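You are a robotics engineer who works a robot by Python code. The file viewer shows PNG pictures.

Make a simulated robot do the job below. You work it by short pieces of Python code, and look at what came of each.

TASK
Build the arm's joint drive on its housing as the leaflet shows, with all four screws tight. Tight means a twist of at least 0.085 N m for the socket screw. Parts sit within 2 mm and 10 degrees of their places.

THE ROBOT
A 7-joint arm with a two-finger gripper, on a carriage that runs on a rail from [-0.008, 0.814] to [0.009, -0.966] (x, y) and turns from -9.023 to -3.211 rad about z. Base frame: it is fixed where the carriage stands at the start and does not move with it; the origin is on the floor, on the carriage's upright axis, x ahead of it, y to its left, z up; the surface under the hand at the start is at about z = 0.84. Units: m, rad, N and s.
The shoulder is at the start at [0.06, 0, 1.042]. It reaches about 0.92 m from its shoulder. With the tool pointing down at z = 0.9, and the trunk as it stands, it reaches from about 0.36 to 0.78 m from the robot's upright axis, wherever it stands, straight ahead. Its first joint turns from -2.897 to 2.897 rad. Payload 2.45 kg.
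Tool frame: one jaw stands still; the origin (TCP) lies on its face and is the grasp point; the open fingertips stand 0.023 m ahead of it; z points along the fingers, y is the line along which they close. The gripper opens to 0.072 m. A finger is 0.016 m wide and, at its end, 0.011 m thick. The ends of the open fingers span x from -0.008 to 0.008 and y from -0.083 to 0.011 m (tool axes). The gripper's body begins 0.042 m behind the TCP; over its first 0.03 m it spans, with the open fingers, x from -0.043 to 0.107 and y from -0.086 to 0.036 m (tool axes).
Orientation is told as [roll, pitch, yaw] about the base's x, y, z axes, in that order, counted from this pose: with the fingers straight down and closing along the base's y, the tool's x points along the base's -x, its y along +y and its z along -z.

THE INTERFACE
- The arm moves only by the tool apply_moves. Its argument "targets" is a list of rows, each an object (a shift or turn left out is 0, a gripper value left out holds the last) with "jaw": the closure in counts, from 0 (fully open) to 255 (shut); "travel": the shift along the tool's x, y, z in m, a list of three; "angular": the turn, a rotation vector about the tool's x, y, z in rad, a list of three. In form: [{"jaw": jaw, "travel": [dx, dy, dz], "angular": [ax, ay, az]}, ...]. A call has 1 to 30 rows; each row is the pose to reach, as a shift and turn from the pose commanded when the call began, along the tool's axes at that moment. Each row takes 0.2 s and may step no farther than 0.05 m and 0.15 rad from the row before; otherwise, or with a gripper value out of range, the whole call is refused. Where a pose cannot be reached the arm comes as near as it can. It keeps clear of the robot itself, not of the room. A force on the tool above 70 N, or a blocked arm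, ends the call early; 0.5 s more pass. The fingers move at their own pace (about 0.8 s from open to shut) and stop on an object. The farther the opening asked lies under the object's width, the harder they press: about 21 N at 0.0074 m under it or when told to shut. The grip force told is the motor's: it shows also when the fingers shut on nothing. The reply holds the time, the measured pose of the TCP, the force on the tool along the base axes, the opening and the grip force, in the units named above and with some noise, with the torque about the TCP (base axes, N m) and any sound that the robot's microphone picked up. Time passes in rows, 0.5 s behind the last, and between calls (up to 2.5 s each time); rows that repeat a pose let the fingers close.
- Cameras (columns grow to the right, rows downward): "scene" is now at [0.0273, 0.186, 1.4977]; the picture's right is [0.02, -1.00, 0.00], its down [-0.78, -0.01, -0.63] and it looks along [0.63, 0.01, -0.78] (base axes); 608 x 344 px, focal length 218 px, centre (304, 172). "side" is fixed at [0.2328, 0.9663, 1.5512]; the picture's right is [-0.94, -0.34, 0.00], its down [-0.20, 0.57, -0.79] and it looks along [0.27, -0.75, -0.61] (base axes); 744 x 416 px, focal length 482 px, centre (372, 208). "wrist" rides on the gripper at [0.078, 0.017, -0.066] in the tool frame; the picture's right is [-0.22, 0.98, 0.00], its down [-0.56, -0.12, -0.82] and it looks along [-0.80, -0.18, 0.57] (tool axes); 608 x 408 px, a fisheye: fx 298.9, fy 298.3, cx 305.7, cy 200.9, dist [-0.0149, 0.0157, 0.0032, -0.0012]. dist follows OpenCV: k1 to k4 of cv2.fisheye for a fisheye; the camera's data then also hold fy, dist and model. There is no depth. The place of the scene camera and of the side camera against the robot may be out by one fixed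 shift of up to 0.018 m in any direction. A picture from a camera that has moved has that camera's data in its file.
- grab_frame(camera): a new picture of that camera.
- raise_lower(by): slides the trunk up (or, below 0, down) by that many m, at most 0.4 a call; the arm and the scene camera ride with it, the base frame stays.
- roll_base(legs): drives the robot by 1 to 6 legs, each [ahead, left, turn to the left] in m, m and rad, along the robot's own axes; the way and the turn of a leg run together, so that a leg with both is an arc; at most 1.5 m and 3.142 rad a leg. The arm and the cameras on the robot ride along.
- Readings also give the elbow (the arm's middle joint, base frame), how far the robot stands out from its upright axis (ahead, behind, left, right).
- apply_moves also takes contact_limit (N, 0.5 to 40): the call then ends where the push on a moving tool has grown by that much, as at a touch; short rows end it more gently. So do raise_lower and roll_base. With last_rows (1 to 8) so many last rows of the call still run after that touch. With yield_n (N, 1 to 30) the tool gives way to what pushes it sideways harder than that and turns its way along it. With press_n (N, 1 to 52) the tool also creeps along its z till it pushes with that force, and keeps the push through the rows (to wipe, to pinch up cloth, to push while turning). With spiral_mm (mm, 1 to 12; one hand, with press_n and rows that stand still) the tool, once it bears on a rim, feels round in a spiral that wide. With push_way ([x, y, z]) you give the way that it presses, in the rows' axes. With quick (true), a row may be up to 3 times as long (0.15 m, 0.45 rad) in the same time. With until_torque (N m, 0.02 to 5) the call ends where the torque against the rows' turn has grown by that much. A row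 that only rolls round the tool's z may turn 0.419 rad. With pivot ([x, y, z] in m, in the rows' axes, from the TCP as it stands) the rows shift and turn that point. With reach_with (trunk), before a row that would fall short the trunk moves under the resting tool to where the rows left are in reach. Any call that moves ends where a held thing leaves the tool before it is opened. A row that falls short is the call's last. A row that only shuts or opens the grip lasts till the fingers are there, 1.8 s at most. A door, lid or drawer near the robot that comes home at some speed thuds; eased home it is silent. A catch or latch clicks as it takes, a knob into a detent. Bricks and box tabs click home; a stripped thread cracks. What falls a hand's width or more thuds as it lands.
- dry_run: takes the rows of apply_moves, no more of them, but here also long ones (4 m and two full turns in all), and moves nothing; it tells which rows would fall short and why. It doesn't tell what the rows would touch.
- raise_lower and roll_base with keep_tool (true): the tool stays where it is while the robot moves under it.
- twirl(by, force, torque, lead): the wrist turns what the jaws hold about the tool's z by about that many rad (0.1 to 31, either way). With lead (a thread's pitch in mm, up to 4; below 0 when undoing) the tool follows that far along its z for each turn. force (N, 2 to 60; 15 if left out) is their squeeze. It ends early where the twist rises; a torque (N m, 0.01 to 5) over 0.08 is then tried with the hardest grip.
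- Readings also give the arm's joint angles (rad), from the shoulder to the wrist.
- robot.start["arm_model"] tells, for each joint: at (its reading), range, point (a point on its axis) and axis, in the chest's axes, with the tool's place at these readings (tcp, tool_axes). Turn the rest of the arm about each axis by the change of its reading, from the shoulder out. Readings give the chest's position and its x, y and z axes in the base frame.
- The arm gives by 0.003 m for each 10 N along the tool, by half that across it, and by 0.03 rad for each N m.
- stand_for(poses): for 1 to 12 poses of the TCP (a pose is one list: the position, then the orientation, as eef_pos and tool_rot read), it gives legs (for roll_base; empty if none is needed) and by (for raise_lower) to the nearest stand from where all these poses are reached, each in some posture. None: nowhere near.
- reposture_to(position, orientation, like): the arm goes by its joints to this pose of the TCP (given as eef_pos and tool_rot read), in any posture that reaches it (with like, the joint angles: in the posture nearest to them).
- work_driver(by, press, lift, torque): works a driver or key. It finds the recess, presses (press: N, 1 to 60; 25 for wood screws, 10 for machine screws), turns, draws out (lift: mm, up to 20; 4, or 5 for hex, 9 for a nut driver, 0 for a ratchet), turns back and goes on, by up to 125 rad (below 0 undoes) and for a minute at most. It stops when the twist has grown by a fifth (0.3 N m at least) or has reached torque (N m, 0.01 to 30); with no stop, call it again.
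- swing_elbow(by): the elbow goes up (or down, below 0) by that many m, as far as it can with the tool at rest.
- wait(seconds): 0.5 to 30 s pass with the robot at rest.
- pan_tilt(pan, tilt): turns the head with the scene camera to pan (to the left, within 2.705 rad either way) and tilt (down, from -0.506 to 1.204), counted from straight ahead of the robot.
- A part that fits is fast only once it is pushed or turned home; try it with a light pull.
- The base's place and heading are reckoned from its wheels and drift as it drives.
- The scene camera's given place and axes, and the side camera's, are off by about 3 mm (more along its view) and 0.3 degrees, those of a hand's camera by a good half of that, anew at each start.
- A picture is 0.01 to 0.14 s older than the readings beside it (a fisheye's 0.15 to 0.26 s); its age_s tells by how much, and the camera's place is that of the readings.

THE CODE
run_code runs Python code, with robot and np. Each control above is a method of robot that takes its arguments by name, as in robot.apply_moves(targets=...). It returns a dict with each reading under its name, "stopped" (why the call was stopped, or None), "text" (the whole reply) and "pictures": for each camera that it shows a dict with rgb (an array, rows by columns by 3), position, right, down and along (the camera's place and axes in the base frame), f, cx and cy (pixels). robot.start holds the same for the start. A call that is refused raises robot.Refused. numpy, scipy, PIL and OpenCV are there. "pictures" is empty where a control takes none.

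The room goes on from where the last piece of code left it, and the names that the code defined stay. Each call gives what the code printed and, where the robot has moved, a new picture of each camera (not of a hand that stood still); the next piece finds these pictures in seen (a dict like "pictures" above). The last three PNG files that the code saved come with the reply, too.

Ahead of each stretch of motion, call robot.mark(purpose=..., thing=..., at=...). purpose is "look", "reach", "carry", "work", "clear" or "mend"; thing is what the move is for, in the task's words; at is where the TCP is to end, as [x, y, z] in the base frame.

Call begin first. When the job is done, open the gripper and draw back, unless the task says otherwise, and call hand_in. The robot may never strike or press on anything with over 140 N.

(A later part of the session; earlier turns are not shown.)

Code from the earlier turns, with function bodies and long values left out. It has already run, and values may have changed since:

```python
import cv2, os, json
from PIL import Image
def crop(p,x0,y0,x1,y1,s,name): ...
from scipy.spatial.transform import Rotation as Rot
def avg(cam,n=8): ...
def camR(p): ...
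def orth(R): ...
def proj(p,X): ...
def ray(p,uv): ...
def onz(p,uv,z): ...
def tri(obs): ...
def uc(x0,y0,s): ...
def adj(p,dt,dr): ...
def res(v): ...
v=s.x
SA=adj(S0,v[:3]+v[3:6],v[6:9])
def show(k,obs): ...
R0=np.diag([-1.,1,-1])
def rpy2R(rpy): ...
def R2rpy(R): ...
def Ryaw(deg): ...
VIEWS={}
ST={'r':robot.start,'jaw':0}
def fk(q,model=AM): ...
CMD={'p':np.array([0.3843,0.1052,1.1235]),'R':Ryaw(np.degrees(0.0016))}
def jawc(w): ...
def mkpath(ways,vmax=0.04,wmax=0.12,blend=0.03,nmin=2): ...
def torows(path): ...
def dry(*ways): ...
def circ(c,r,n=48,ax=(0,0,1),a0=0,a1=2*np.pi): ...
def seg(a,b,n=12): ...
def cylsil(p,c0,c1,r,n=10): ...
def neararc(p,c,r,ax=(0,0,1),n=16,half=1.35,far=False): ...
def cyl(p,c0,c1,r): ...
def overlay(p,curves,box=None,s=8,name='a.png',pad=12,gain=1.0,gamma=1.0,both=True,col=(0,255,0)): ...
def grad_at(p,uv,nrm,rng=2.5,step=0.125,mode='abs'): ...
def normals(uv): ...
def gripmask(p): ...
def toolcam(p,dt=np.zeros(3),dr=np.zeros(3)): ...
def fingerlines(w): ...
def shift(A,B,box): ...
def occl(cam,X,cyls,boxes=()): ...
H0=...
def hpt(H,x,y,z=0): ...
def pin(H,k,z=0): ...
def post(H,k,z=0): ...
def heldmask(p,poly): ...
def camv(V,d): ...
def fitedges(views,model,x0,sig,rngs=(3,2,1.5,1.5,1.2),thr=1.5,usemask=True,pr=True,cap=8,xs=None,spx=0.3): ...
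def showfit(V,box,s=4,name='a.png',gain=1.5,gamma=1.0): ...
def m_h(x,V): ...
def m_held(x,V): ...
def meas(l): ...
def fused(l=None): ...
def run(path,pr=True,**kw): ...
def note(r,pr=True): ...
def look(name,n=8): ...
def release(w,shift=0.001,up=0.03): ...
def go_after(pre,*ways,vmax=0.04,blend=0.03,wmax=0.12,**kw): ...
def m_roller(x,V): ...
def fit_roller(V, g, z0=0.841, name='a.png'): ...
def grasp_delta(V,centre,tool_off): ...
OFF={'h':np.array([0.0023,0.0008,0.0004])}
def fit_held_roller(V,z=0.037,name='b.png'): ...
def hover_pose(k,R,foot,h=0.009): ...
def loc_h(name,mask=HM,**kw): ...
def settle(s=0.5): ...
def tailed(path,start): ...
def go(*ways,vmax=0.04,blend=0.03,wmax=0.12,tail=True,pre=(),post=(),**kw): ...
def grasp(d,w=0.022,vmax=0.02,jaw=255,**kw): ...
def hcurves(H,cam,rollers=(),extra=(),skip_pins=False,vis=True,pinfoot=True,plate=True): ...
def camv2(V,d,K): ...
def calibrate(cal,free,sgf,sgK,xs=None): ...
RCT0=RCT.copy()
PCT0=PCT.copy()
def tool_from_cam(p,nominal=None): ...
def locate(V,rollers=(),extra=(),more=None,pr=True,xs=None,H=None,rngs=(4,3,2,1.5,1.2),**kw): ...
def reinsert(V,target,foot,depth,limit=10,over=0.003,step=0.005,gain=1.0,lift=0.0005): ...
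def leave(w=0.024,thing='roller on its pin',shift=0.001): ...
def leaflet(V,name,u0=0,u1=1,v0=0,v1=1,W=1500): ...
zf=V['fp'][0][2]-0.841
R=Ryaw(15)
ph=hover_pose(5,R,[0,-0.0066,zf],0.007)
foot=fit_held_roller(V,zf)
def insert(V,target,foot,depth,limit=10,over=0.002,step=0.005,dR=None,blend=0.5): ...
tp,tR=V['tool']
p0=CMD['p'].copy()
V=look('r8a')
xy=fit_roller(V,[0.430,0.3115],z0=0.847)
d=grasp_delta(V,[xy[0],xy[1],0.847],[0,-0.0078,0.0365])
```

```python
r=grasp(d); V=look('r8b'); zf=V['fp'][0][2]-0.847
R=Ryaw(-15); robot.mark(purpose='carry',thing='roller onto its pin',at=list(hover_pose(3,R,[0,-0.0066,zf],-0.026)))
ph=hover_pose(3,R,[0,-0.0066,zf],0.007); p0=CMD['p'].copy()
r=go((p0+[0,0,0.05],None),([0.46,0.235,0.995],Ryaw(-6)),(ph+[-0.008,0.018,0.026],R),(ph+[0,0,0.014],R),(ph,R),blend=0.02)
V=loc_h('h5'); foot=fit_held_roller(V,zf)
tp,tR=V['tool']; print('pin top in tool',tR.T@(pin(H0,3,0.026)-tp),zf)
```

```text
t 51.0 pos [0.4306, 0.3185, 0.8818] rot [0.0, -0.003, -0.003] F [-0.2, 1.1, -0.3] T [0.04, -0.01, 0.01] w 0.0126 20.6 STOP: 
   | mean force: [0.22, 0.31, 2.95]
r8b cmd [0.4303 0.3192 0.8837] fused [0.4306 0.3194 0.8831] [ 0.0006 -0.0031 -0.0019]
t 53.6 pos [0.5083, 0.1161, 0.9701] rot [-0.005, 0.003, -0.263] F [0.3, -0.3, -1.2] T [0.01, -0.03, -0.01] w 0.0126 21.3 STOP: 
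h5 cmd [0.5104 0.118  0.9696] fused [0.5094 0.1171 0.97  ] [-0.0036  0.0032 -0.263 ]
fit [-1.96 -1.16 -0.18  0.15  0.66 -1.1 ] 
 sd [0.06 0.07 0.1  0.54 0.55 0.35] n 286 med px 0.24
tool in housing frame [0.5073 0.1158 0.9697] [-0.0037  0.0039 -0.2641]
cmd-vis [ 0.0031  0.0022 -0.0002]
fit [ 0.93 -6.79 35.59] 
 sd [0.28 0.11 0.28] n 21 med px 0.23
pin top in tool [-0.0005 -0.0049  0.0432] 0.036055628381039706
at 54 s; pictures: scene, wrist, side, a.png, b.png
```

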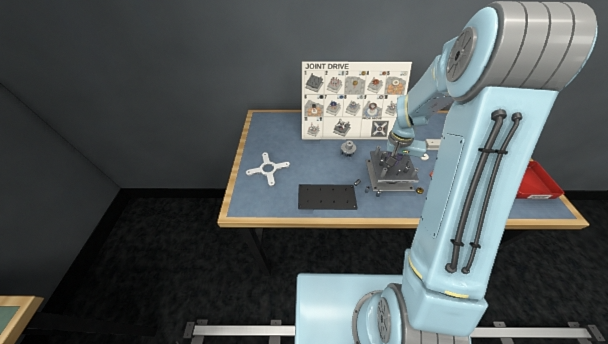

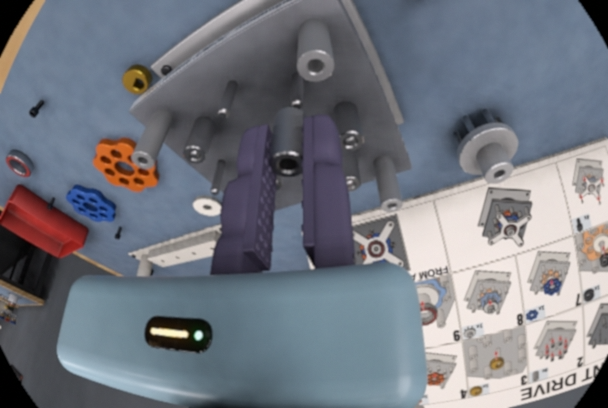

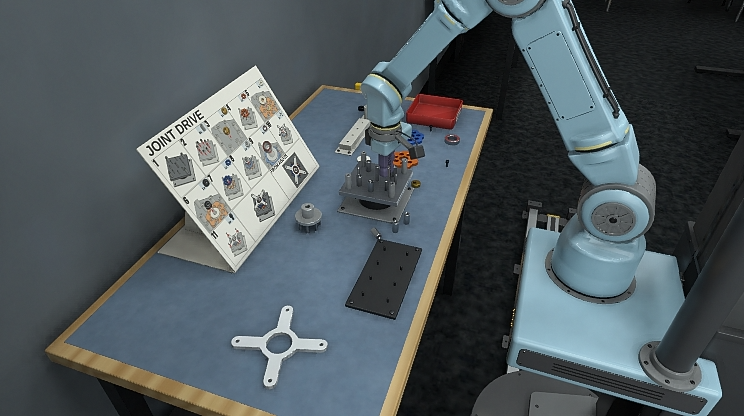

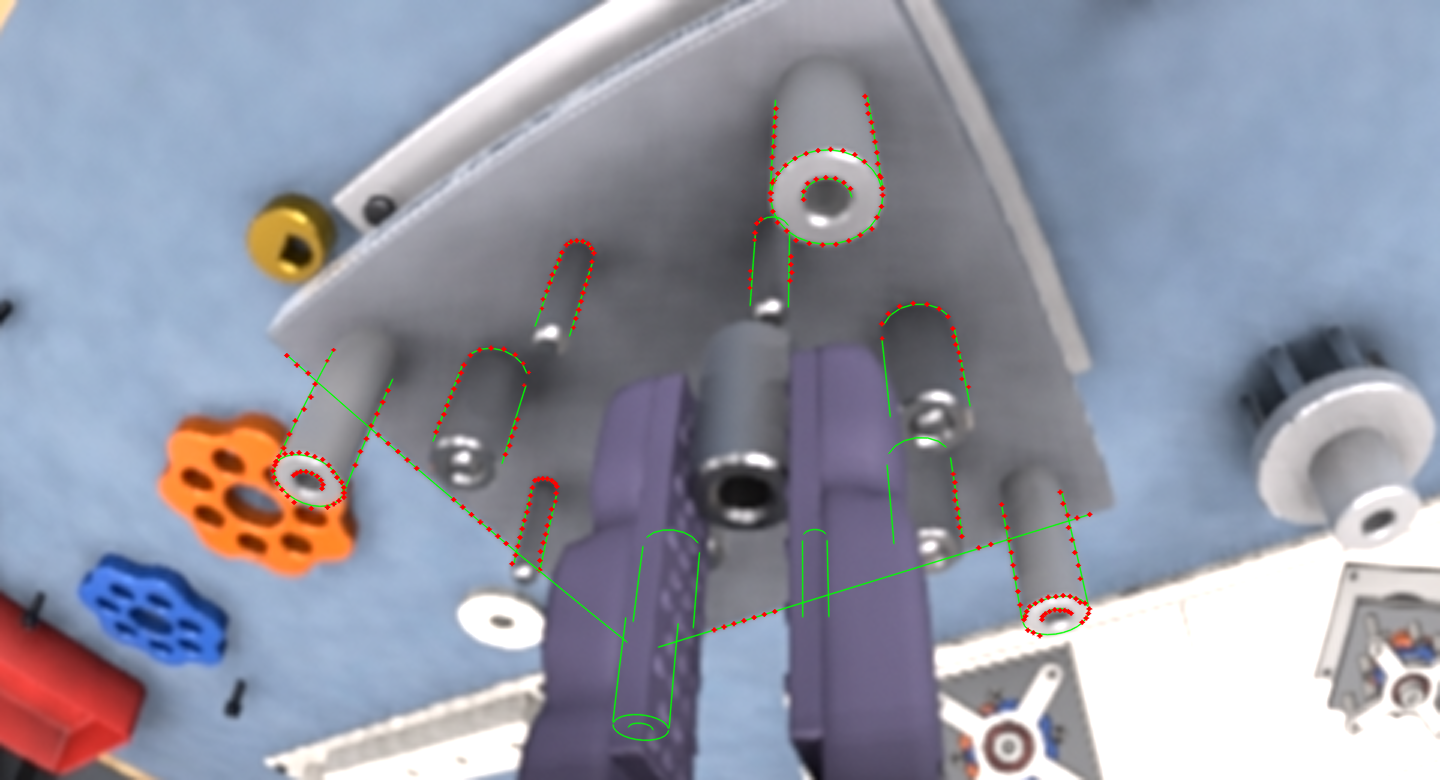

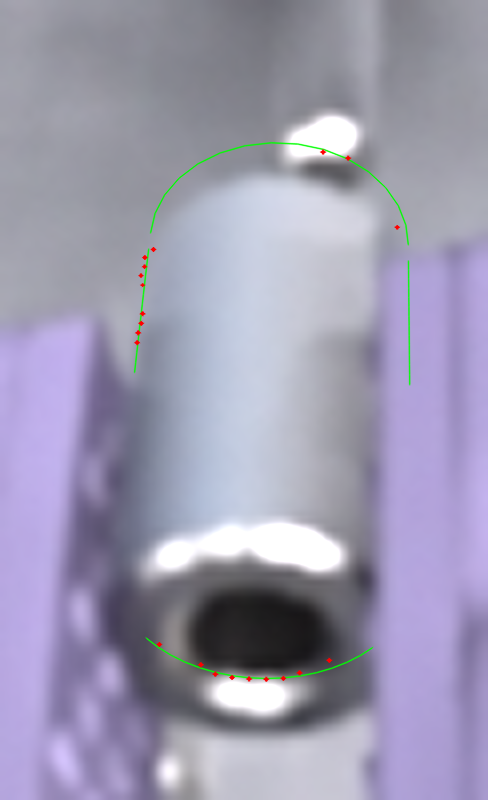

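```python
def fit_held_roller(V,z=0.037,name='b.png',tilt=0.0,x0=0.0,sz=0.002,st=0.02):
    T=toolcam(V); T.pop('gm',None); T.pop('sm',None)
    def m(x,V):
        ax=np.array([np.sin(x[3]),0,np.cos(x[3])])
        c0=np.array([x[0],x[1],x[2]]); c1=c0-0.026*ax
        return cylsil(V,c0-0.002*ax,c0-0.012*ax,0.0069,14)+[neararc(V,c0-0.0005*ax,0.0069,ax,half=1.5),neararc(V,c1+0.0005*ax,0.0069,ax,far=True,half=0.9)]
    x=fitedges([T],m,[x0,-0.0067,z,tilt],[0.0015,0.00015,sz,st],rngs=(2.5,2,1.5,1.2),thr=0.5,cap=3)
    showfit(T,(256,85,317,195),s=8,gain=2.0,name=name); return x
xf=fit_held_roller(V,0.033,x0=0.001)
A=np.hstack([cv2.resize(np.clip(q['f32'][85:195,256:317]*2.0,0,255).astype(np.uint8),None,fx=8,fy=8,interpolation=cv2.INTER_CUBIC) for q in (VIEWS['r8b'],V)]); Image.fromarray(A).save('a.png')
```

```text
fit [ -0.    -6.98  33.64 -45.8 ] 
 sd [ 0.25  0.11  0.4  13.53] n 27 med px 0.2
at 54 s; pictures: b.png, a.png
```

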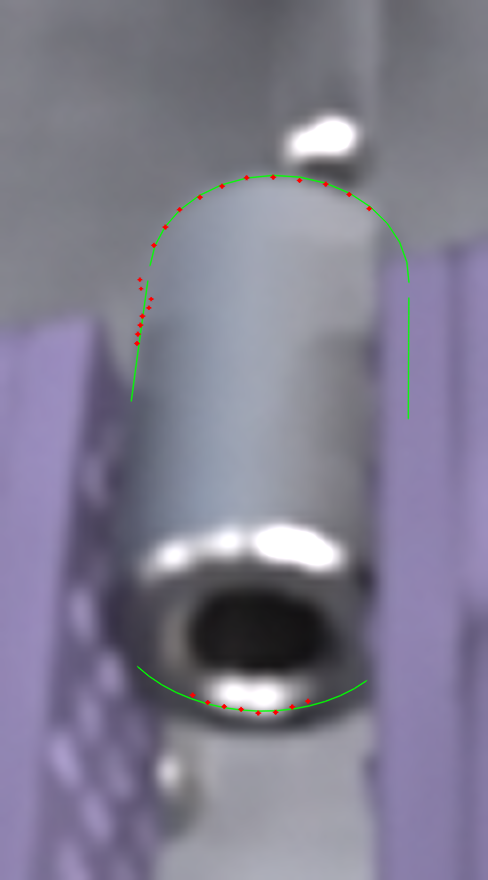

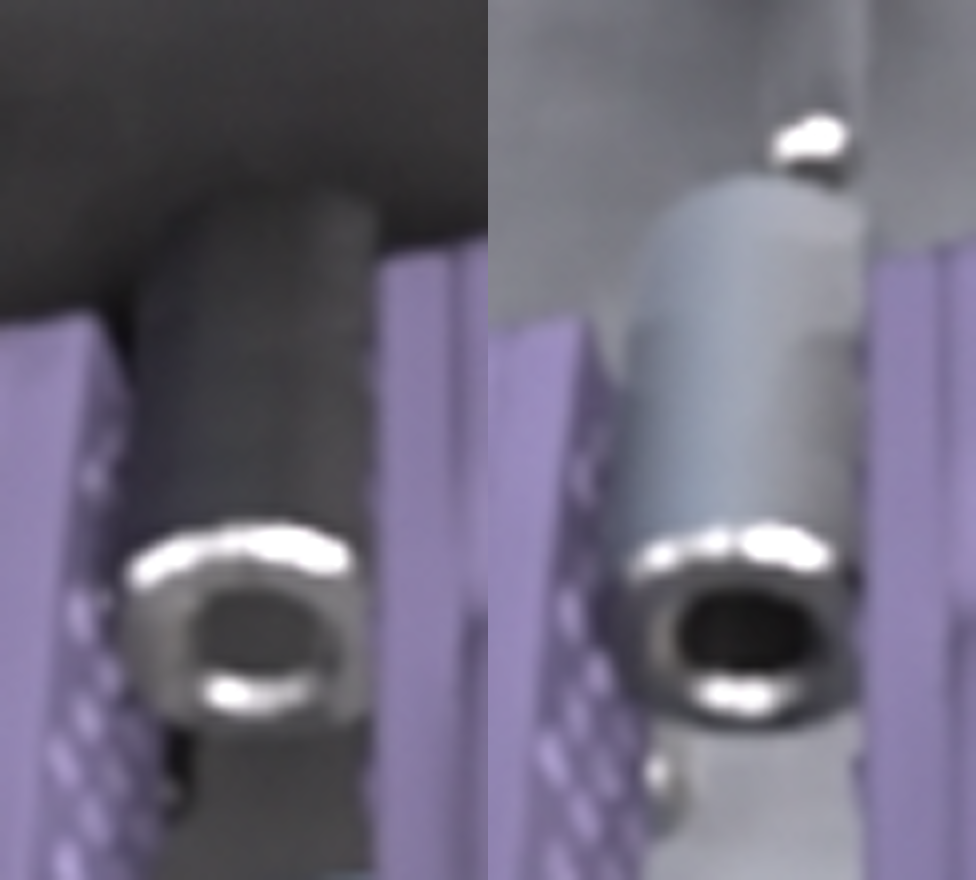

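```python
xf=fit_held_roller(V,0.0325,x0=0.0015,st=0.003); foot=xf[:3]
assert 0.031<foot[2]<0.0345
e=insert(V,pin(H0,3,0.026),foot,0.026,blend=0.3)
V=loc_h('i5',mask=[[262,96],[315,96],[315,185],[262,185]]); tp,tR=V['tool']; print('pin foot in tool',tR.T@(pin(H0,3,0)-tp))
```

```text
fit [-0.41 -6.96 34.59 -0.8 ] 
 sd [0.21 0.11 0.23 2.98] n 23 med px 0.2
Traceback (most recent call last):
  File "code36", line 3, in <module>
    assert 0.031<foot[2]<0.0345
           ^^^^^^^^^^^^^^^^^^^^
AssertionError
at 54 s; pictures: b.png
```

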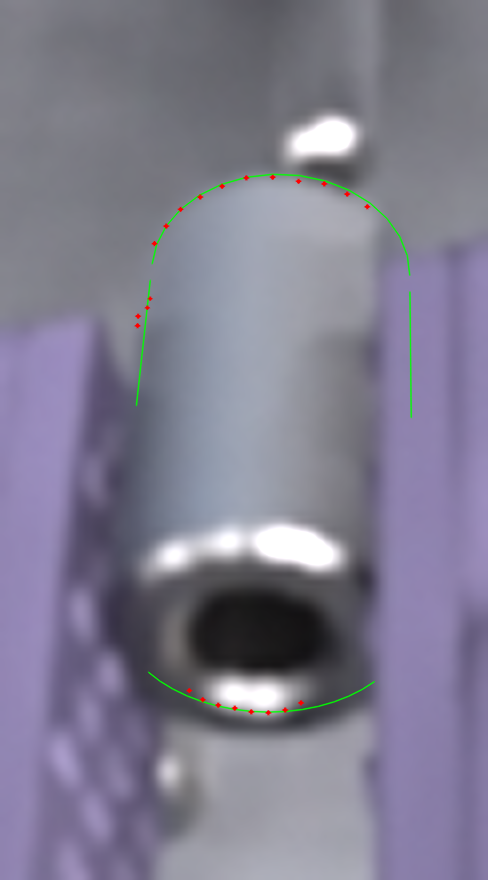

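```python
def signed(cam,c,out_from,col=(1,1,1)):
    """edge that gets `col`-er going away from the 3D point out_from"""
    uv=proj(cam,c); n=normals(uv); s=np.sign(np.mean(np.sum(n*(uv-proj(cam,out_from)),1)))
    return (c,s*np.array(col,float)/np.linalg.norm(col),None)
def fit_held_roller(V,z=0.037,name='b.png',tilt=0.0,x0=0.0,sz=0.002,st=0.003,sx=0.0015,box=(256,85,317,195),far=(1,1,1)):
    T=toolcam(V); T.pop('gm',None); T.pop('sm',None)
    def m(x,V):
        ax=np.array([np.sin(x[3]),0,np.cos(x[3])])
        c0=np.array([x[0],x[1],x[2]]); c1=c0-0.026*ax
        return cylsil(V,c0-0.002*ax,c0-0.012*ax,0.0069,14)+[neararc(V,c0-0.0005*ax,0.0069,ax,half=1.5),signed(V,neararc(V,c1+0.0005*ax,0.0069,ax,far=True,half=0.9),c1,far)]
    x=fitedges([T],m,[x0,-0.00675,z,tilt],[sx,0.00015,sz,st],rngs=(3,2,1.5,1.2),thr=0.5,cap=3)
    showfit(T,box,s=8,gain=2.0,name=name); return x
xf=fit_held_roller(V,0.0325,x0=0.0015); foot=xf[:3]
```

```text
fit [ 1.74 -6.54 31.33  0.47] 
 sd [0.17 0.08 0.19 2.97] n 25 med px 0.16
at 54 s; pictures: b.png
```

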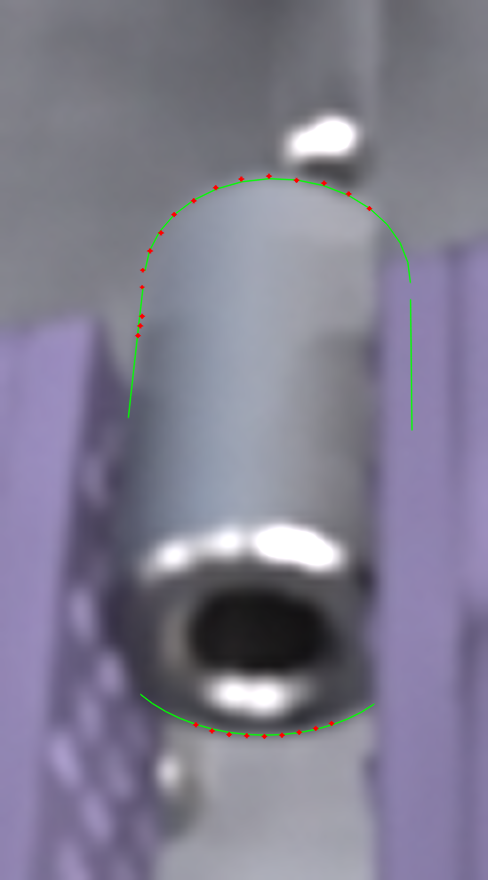

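```python
foot=np.array([0.0015,-0.0066,0.0316])
e=insert(V,pin(H0,3,0.026),foot,0.026,blend=0.3)
V=loc_h('i5',mask=[[262,96],[315,96],[315,185],[262,185]]); tp,tR=V['tool']; print('pin foot in tool',tR.T@(pin(H0,3,0)-tp))
```

```text
shift [0.0022 0.0007 0.    ] gap 0.011662128112529091
t 55.7 pos [0.5116, 0.1166, 0.9312] rot [-0.001, 0.0, -0.266] F [-3.0, -0.1, 7.6] T [-0.04, 0.13, -0.03] w 0.0126 21.4 STOP: 
went 38.2 of 37.7
i5 cmd [0.5125 0.1187 0.9299] fused [0.5119 0.118  0.9312] [-0.0017 -0.0003 -0.2662]
fit [-2.3  -0.88  2.29  0.01  1.78  0.24] 
 sd [0.07 0.05 0.09 0.53 0.55 0.39] n 208 med px 0.28
tool in housing frame [0.5095 0.1172 0.9334] [-0.0022  0.0014 -0.266 ]
cmd-vis [ 0.0031  0.0015 -0.0035]
pin foot in tool [ 0.0014 -0.0069  0.0329]
at 56 s; pictures: scene, wrist, side, a.png
```

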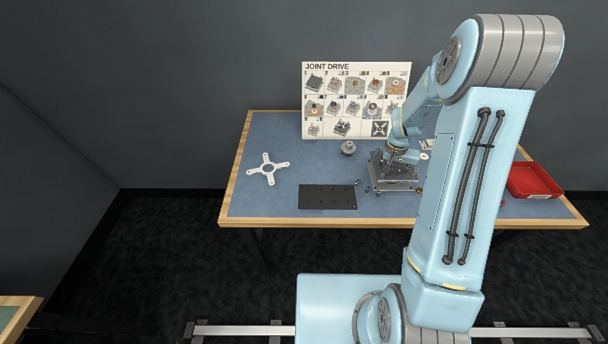

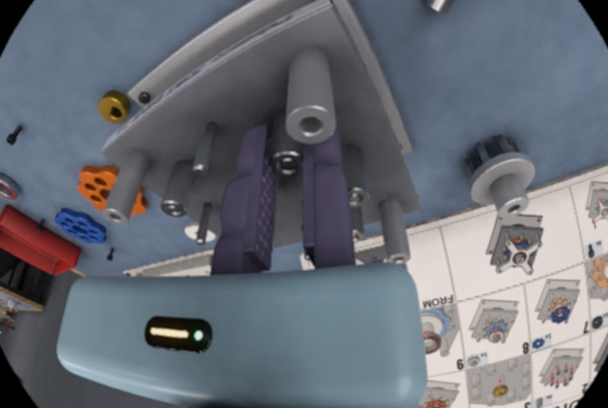

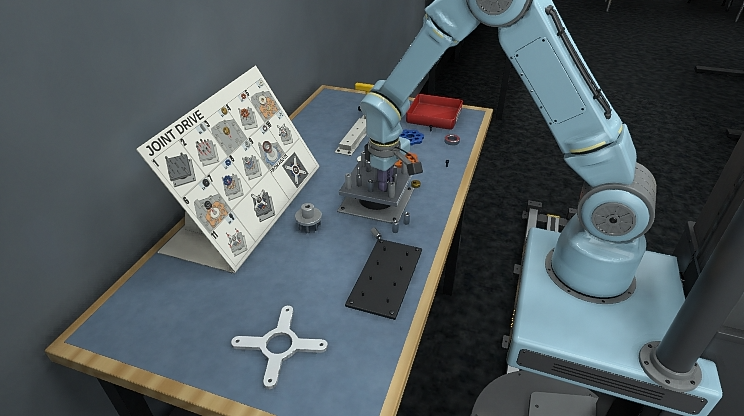

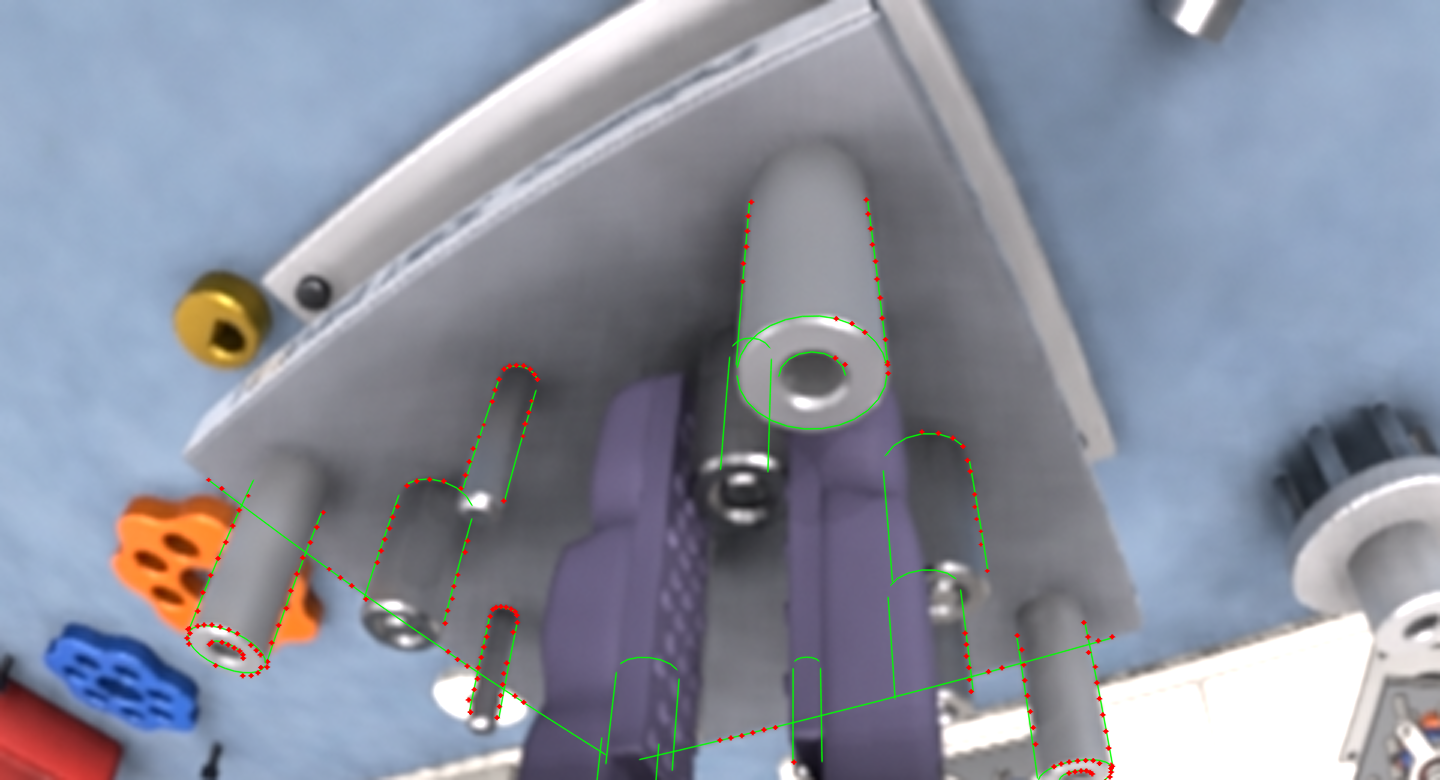

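```python
ROLL={1,2,7,5,3}
SH=np.array([0,0.0035,0])
D1,_=avg('side',8); DB=adj(D1,v[:3]+v[9:12]+SH,v[12:15])
def boxl(lo,hi):
    import itertools
    cs=[]; P_=list(itertools.product(*zip(lo,hi)))
    for a_,b_ in itertools.combinations(P_,2):
        if sum(x!=y for x,y in zip(a_,b_))==1: cs.append(seg(a_,b_,6))
    return cs
def toW(cs,p,R): return [p+c@R.T for c in cs]
hand=boxl([-0.043,-0.086,-0.072],[0.107,0.036,-0.042])+boxl([-0.008,0,-0.042],[0.008,0.011,0.023])
overlay(DB,toW(hand,V['tool'][0],V['tool'][1]),box=(350,90,440,200),s=9,name='a.png')
overlay(SA,toW(hand,np.array([0.3858,-0.0921,1.1236]),R0),box=(410,60,500,175),s=9,name='b.png')
```

```text
a.png box (350, 90, 440, 200) s 9
b.png box (410, 60, 500, 175) s 9
at 56 s; pictures: a.png, b.png
```

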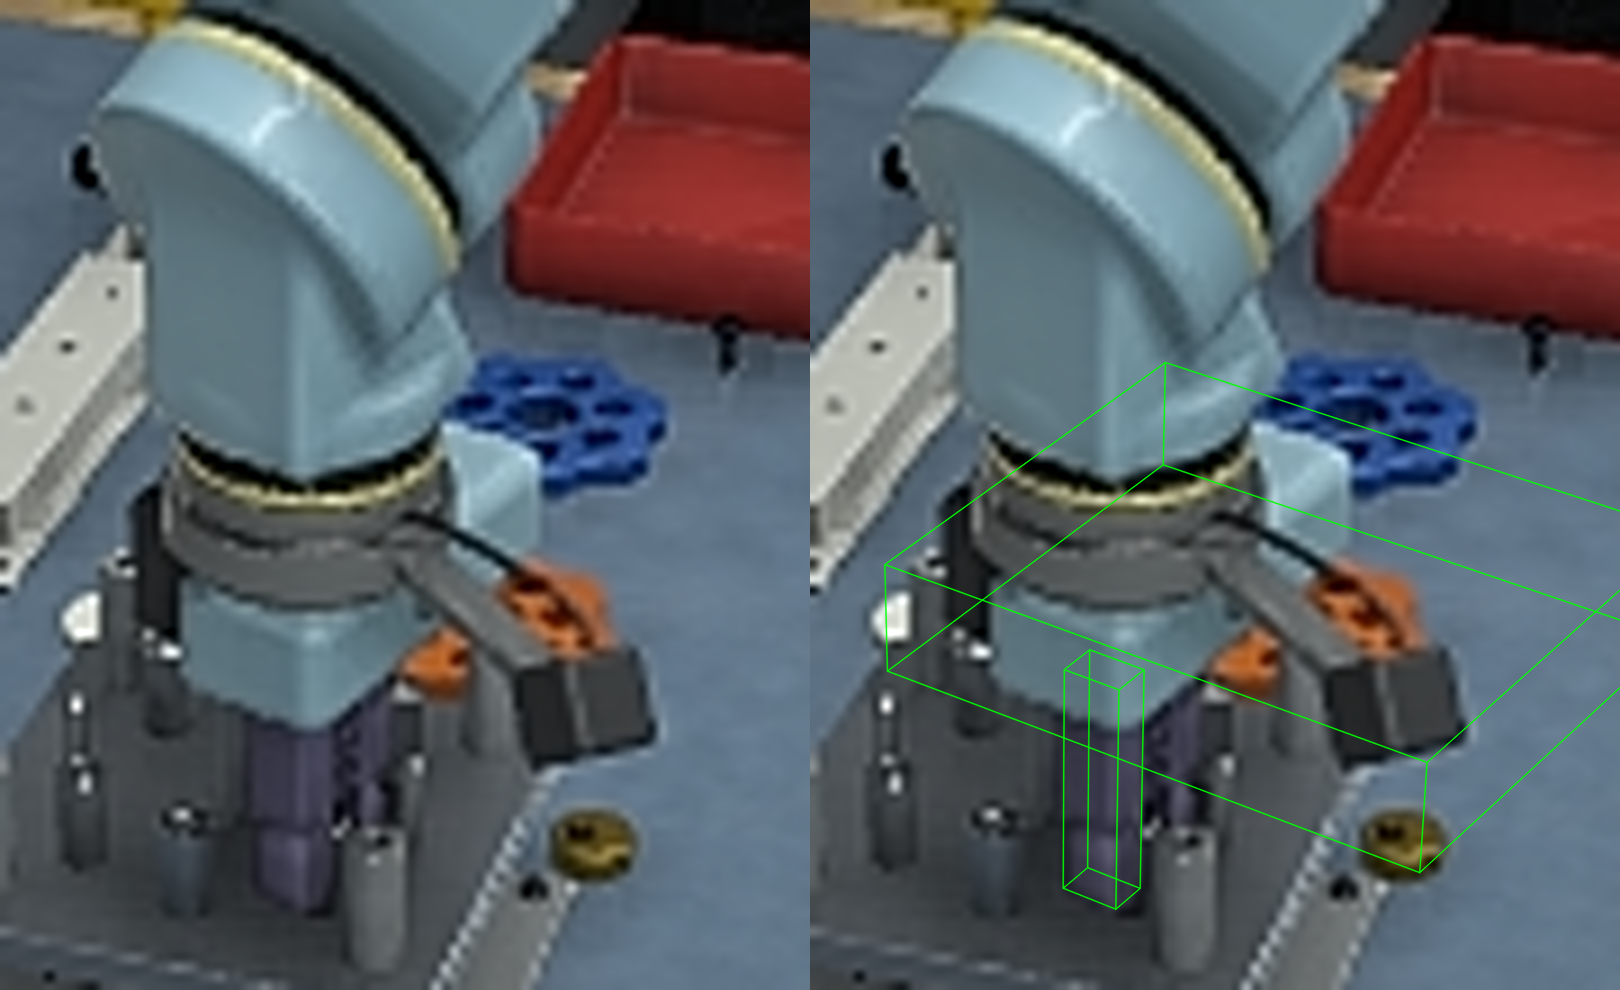

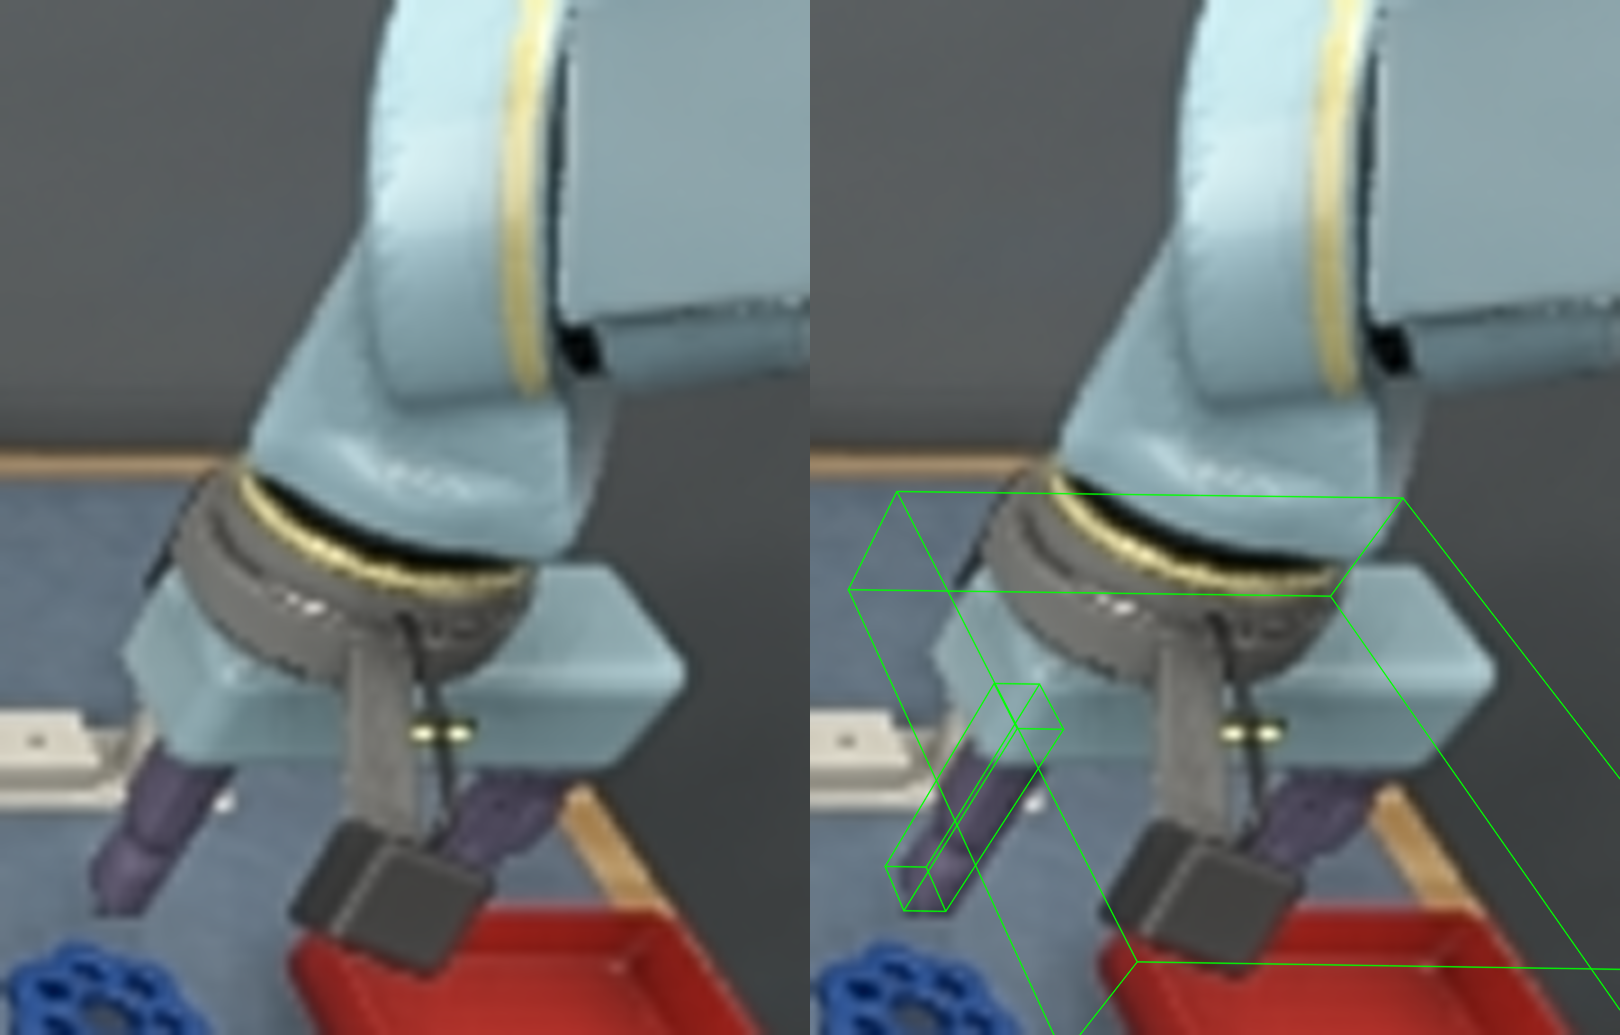

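```python
def boxpts(lo,hi,st=0.003):
    ax=[np.linspace(l,h,max(2,int(np.ceil((h-l)/st))+1)) for l,h in zip(lo,hi)]
    G=np.stack(np.meshgrid(*ax,indexing='ij'),-1).reshape(-1,3); on=np.any((np.abs(G-lo)<1e-9)|(np.abs(G-hi)<1e-9),1); return G[on]
def handpts(w):
    d={}
    d['fix']=np.vstack([boxpts([-0.008,0,0.003],[0.008,0.0115,0.023],0.002),boxpts([-0.0095,0,-0.042],[0.0095,0.016,0.003],0.002)])
    d['mov']=np.vstack([boxpts([-0.008,-w-0.0115,0.003],[0.008,-w,0.023],0.002),boxpts([-0.0095,-w-0.016,-0.02],[0.0095,-w,0.003],0.002),boxpts([-0.011,-w-0.019,-0.042],[0.011,-w,-0.02],0.002)])
    d['body']=boxpts([-0.025,-0.086,-0.078],[0.025,0.027,-0.042])
    d['motor']=boxpts([-0.043,-0.06,-0.085],[-0.025,0.027,-0.042])
    d['wrist']=np.vstack([circ([0,0,z],0.038 if z>-0.115 else 0.052,40) for z in np.arange(-0.076,-0.23,-0.006)])
    cc=PCT0-0.013*RCT0[2]
    d['cam']=np.vstack([cc+boxpts([-0.016]*3,[0.016]*3)@RCT0]+[q+boxpts([-0.008]*3,[0.008]*3,0.008) for q in seg([0.03,0.005,-0.095],cc,10)])
    return d
def sd_box(X,c,h,yaw=0,Q=None):
    Q=Rot.from_euler('z',yaw).as_matrix() if Q is None else Q; q=np.abs((X-c)@Q)-h; return np.linalg.norm(np.maximum(q,0),axis=1)+np.minimum(q.max(1),0)
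def sd_cyl(X,xy,z0,z1,rr):
    q=np.c_[np.hypot(X[:,0]-xy[0],X[:,1]-xy[1])-rr,np.abs(X[:,2]-(z0+z1)/2)-(z1-z0)/2]; return np.linalg.norm(np.maximum(q,0),axis=1)+np.minimum(q.max(1),0)
def mkenv():
    o=OFF['h']; E={}
    E['table']=lambda X: sd_box(X,np.array([0.66,0.1,0.821]),np.array([0.31,0.66,0.02]))
    E['plate']=lambda X: sd_box(X-o,hpt(H0,0,0,-0.005),np.array([0.0693,0.0693,0.005]),H0['yaw'])
    E['foot']=lambda X: sd_box(X-o,np.r_[hpt(H0,0,0)[:2],0.843],np.array([0.0725,0.0725,0.002]),H0['yaw'])
    E['motorcan']=lambda X: sd_cyl(X-o,hpt(H0,0,0),0.845,0.891,0.042)
    E['shaft']=lambda X: sd_cyl(X-o,hpt(H0,0,0),0.9,0.939,0.005)
    for k in range(4): E['post%d'%k]=lambda X,k=k: sd_cyl(X-o,post(H0,k),0.9,0.9366,0.007)
    for k in range(8): E['pin%d'%k]=lambda X,k=k: sd_cyl(X-o,pin(H0,k),0.9,0.9265,0.007)
    E['leaflet']=lambda X: sd_box(X,np.array([0.805,0.201,0.9735]),np.array([0.002,0.21,0.151]),Q=Rot.from_euler('y',0.522).as_matrix())
    E['rack']=lambda X: sd_box(X,np.array([0.434,0.312,0.845]),np.array([0.053,0.096,0.006]))
    E['hub']=lambda X: np.minimum(sd_cyl(X,[0.654,0.222],0.841,0.875,0.03),sd_cyl(X,[0.654,0.222],0.841,0.896,0.013))
    E['r5']=lambda X: sd_cyl(X,[0.4625,0.175],0.841,0.867,0.007)
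    E['r6']=lambda X: sd_cyl(X,[0.447,0.1385],0.841,0.867,0.007)
    return E
ENV=mkenv()
def clear(p,R,w,skip=(),n=4,pr=True):
    out=[]
    for hn,P_ in handpts(w).items():
        X=p+P_@R.T
        for en,f in ENV.items():
            if en in skip: continue
            out.append((round(float(f(X).min())*1000,1),hn,en))
    out.sort()
    if pr: print(out[:n])
    return out[0][0]
def Rlean(yaw,th): return rpy2R([0,-np.radians(th),np.radians(yaw)])
def footT(th,y=-0.0067,l=0.02,z=0.017): return np.array([l*np.sin(np.radians(th)),y,z+l*np.cos(np.radians(th))])
for nm,xy,cands in (('r6',[0.447,0.1385],[(0,15),(0,20),(0,25)]),('r5',[0.4625,0.175],[(0,20),(0,28),(-30,15),(-30,20),(-45,15),(-45,20),(30,20)])):
    for yw,th in cands:
        R=Rlean(yw,th); p=np.r_[xy,0.841]-R@footT(th); print(nm,yw,th,end=' '); clear(p,R,0.022,skip=(nm,))
for k in (0,4):
    for th in (15,20,25):
        R=Rlean(0,th); p=pin(H0,k)+OFF['h']-R@footT(th); print('pin',k,th,end=' '); clear(p,R,0.024,skip=('pin%d'%k,))
```

```text
r6 0 15 [(8.9, 'motor', 'post1'), (12.1, 'fix', 'table'), (12.1, 'mov', 'table'), (12.3, 'fix', 'r5')]
r6 0 20 [(11.6, 'fix', 'table'), (11.6, 'mov', 'table'), (12.2, 'fix', 'r5'), (14.9, 'motor', 'post1')]
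r6 0 25 [(11.2, 'fix', 'table'), (11.2, 'mov', 'table'), (12.2, 'fix', 'r5'), (17.9, 'fix', 'foot')]
r5 0 20 [(-0.6, 'motor', 'post1'), (3.8, 'mov', 'r6'), (8.8, 'mov', 'plate'), (10.9, 'mov', 'foot')]
r5 0 28 [(1.9, 'mov', 'r6'), (9.3, 'motor', 'post1'), (10.7, 'mov', 'foot'), (10.9, 'fix', 'table')]
r5 -30 15 [(5.6, 'mov', 'r6'), (11.9, 'motor', 'post1'), (12.1, 'fix', 'table'), (12.1, 'mov', 'table')]
r5 -30 20 [(5.6, 'mov', 'r6'), (11.6, 'fix', 'table'), (11.6, 'mov', 'table'), (14.8, 'mov', 'foot')]
r5 -45 15 [(4.4, 'mov', 'r6'), (12.1, 'fix', 'table'), (12.1, 'mov', 'table'), (16.8, 'motor', 'post1')]
r5 -45 20 [(4.3, 'mov', 'r6'), (11.6, 'fix', 'table'), (11.6, 'mov', 'table'), (17.2, 'mov', 'foot')]
r5 30 20 [(-5.9, 'body', 'post1'), (-5.7, 'motor', 'post1'), (-2.7, 'mov', 'plate'), (-1.5, 'body', 'pin3')]
pin 0 15 [(-1.9, 'mov', 'pin7'), (5.6, 'fix', 'pin1'), (11.2, 'mov', 'post3'), (12.1, 'fix', 'plate')]
pin 0 20 [(-2.1, 'mov', 'pin7'), (4.5, 'fix', 'pin1'), (11.3, 'mov', 'post3'), (11.6, 'fix', 'plate')]
pin 0 25 [(-2.3, 'mov', 'pin7'), (3.6, 'fix', 'pin1'), (11.2, 'fix', 'plate'), (11.2, 'mov', 'plate')]
pin 4 15 [(-1.6, 'mov', 'pin5'), (7.6, 'fix', 'pin3'), (11.3, 'mov', 'post2'), (12.1, 'fix', 'plate')]
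pin 4 20 [(-1.8, 'mov', 'pin5'), (7.5, 'fix', 'pin3'), (11.3, 'mov', 'post2'), (11.6, 'fix', 'plate')]
pin 4 25 [(-2.0, 'mov', 'pin5'), (7.4, 'fix', 'pin3'), (11.2, 'fix', 'plate'), (11.2, 'mov', 'plate')]
at 56 s; pictures: none, as the robot has not moved
```

```python
def checkpath(path,w=None,skip=(),sub=2):
    worst=(99,); prev=(CMD['p'],CMD['R'],ST['jaw'])
    for i,st in enumerate(path):
        for u in np.linspace(0,1,sub+1)[1:]:
            p=prev[0]+(st[0]-prev[0])*u; R=prev[1]@Rot.from_rotvec(Rot.from_matrix(prev[1].T@st[1]).as_rotvec()*u).as_matrix(); ww=w or 0.072*(1-st[2]/255)
            for hn,P_ in handpts(ww).items():
                X=p+P_[::2]@R.T
                for en,f in ENV.items():
                    if en in skip: continue
                    m=float(f(X).min())*1000
                    if m<worst[0]: worst=(round(m,1),hn,en,i,np.round(p,3))
        prev=st
    print('path clearance',worst); return worst[0]
leave(w=0.021)
R=Rlean(0,17); fT=footT(17,y=-0.0079); pg=np.array([0.447,0.1385,0.841])-R@fT
robot.mark(purpose='reach',thing='sixth roller',at=list(pg))
p0=CMD['p'].copy()
ways=[(p0+[0,0,0.05],None),([0.45,0.14,0.975],Rlean(-4,12)),(pg+[0,0,0.06],R),(pg+[0,0,0.036],R,jawc(0.022))]
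assert checkpath(mkpath(ways,blend=0.02),skip=('pin3',))>2
r=go(*ways,blend=0.02)
V=look('r6a')
xy=fit_roller(V,[0.447,0.1385])
d=grasp_delta(V,[xy[0],xy[1],0.841],fT); print(d)
```

```text
t 56.7 pos [0.5129, 0.1186, 0.9325] rot [-0.001, 0.0, -0.266] F [0.5, 0.4, 0.2] T [-0.03, 0.04, 0.01] w 0.0209 0.0 STOP: 
path clearance (4.0, 'mov', 'pin4', 0, array([0.513, 0.12 , 0.948]))
t 58.8 pos [0.4436, 0.1457, 0.9124] rot [0.001, -0.297, -0.002] F [-0.7, -0.4, 0.4] T [-0.01, 0.01, -0.01] w 0.0216 0.1 STOP: 
r6a cmd [0.442  0.1464 0.9133] fused [0.4432 0.1469 0.9134] [ 0.0003 -0.2972 -0.0017]
bore [0.4452 0.1387 0.867 ]
fit [446.48 138.77 841.01   6.9   26.07] 
 sd [0.08 0.04 0.05 0.03 0.08] n 47 med px 0.16
[-0.0017 -0.0002 -0.0361]
at 59 s; pictures: scene, wrist, side, a.png
```

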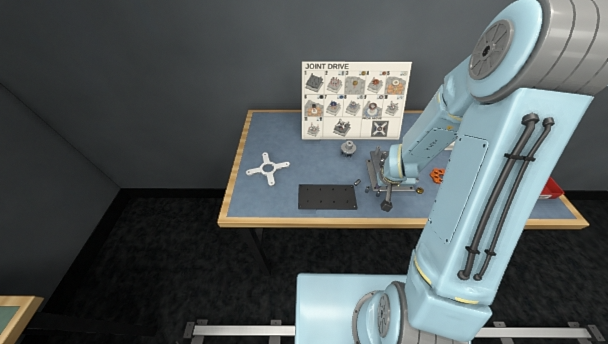

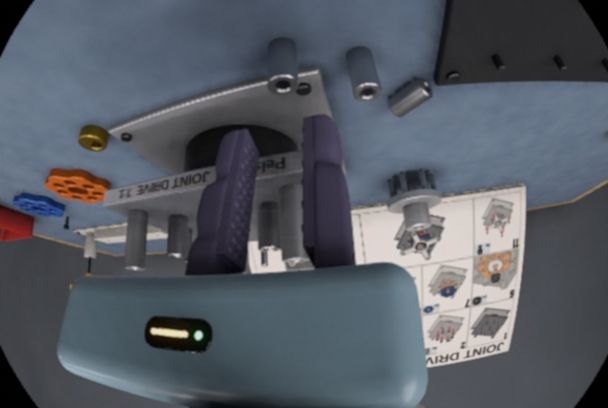

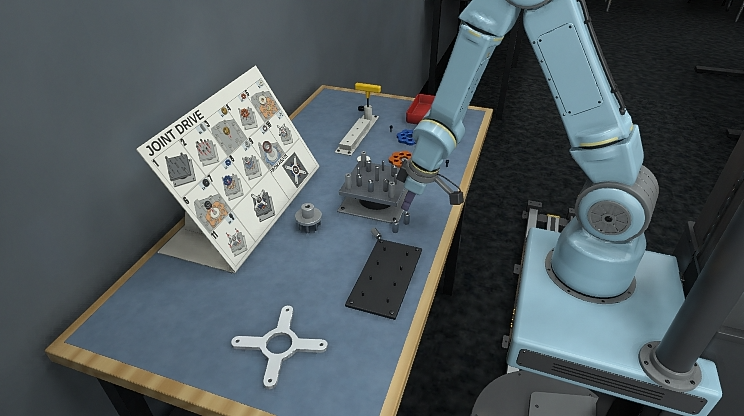

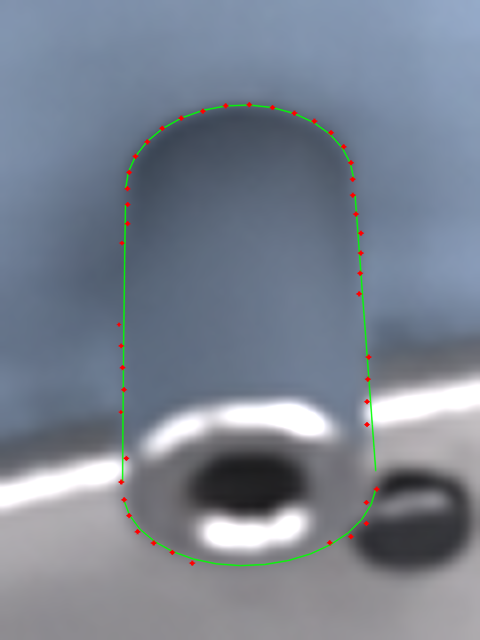

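```python
xy5=fit_roller(V,[0.4625,0.175],name='c.png')
d[0]+=0.0006
r=grasp(d); V=look('r6b'); f,tR=V['fp']; fg=tR.T@(np.r_[xy,0.841]-f); fg[1]=-0.0067; print(fg)
del ENV['r6']
R=CMD['R']; robot.mark(purpose='carry',thing='roller onto its pin',at=list(hover_pose(0,R,fg,-0.026)))
ph=hover_pose(0,R,fg,0.007); p0=CMD['p'].copy()
ways=[(p0+[0,0,0.09],None),([0.47,0.13,0.998],None),(ph+[-0.015,0.008,0.028],R),(ph+[0,0,0.014],R),(ph,R)]
assert checkpath(mkpath(ways,blend=0.02),w=0.013)>5
r=go(*ways,blend=0.02)
V=loc_h('h6',mask=[[258,88],[315,88],[315,180],[258,180]]); xf=fit_held_roller(V,fg[2],x0=fg[0],tilt=np.radians(17),sz=0.001,box=(250,80,317,190)); foot=xf[:3]
tp,tR=V['tool']; print('pin top in tool',tR.T@(pin(H0,0,0.026)-tp))
```

```text
bore [0.4611 0.1752 0.867 ]
fit [461.61 175.01 841.01   6.9   26.08] 
 sd [0.09 0.03 0.05 0.03 0.08] n 55 med px 0.11
t 60.5 pos [0.4414, 0.145, 0.8748] rot [0.0, -0.295, -0.001] F [-0.8, -0.2, 0.4] T [-0.05, -0.04, 0.03] w 0.0129 20.7 STOP: 
   | mean force: [0.04, 0.21, -0.02]
r6b cmd [0.441  0.1462 0.8771] fused [0.4413 0.1455 0.8763] [-0.0001 -0.2958 -0.002 ]
[ 0.0053 -0.0067  0.0353]
path clearance (11.7, 'fix', 'r5', 0, array([0.441, 0.146, 0.884]))
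t 63.2 pos [0.5817, 0.087, 0.9685] rot [0.0, -0.295, -0.001] F [0.5, -0.3, -0.1] T [-0.02, 0.04, 0.01] w 0.0129 21.0 STOP: 
h6 cmd [0.5813 0.0869 0.9688] fused [0.5815 0.0871 0.969 ] [ 0.0003 -0.2956 -0.0014]
fit [-2.45 -0.23  0.9  -0.26 -1.15 -1.64] 
 sd [0.1  0.15 0.08 0.66 0.82 0.82] n 221 med px 0.19
tool in housing frame [0.5791 0.0868 0.97  ] [ 0.     -0.2968 -0.003 ]
cmd-vis [ 0.0023  0.0002 -0.0012]
fit [  4.81  -6.43  35.06 296.74] 
 sd [0.16 0.07 0.19 2.98] n 39 med px 0.2
pin top in tool [ 0.0079 -0.0073  0.0431]
at 63 s; pictures: scene, wrist, side, c.png, a.png, b.png
```

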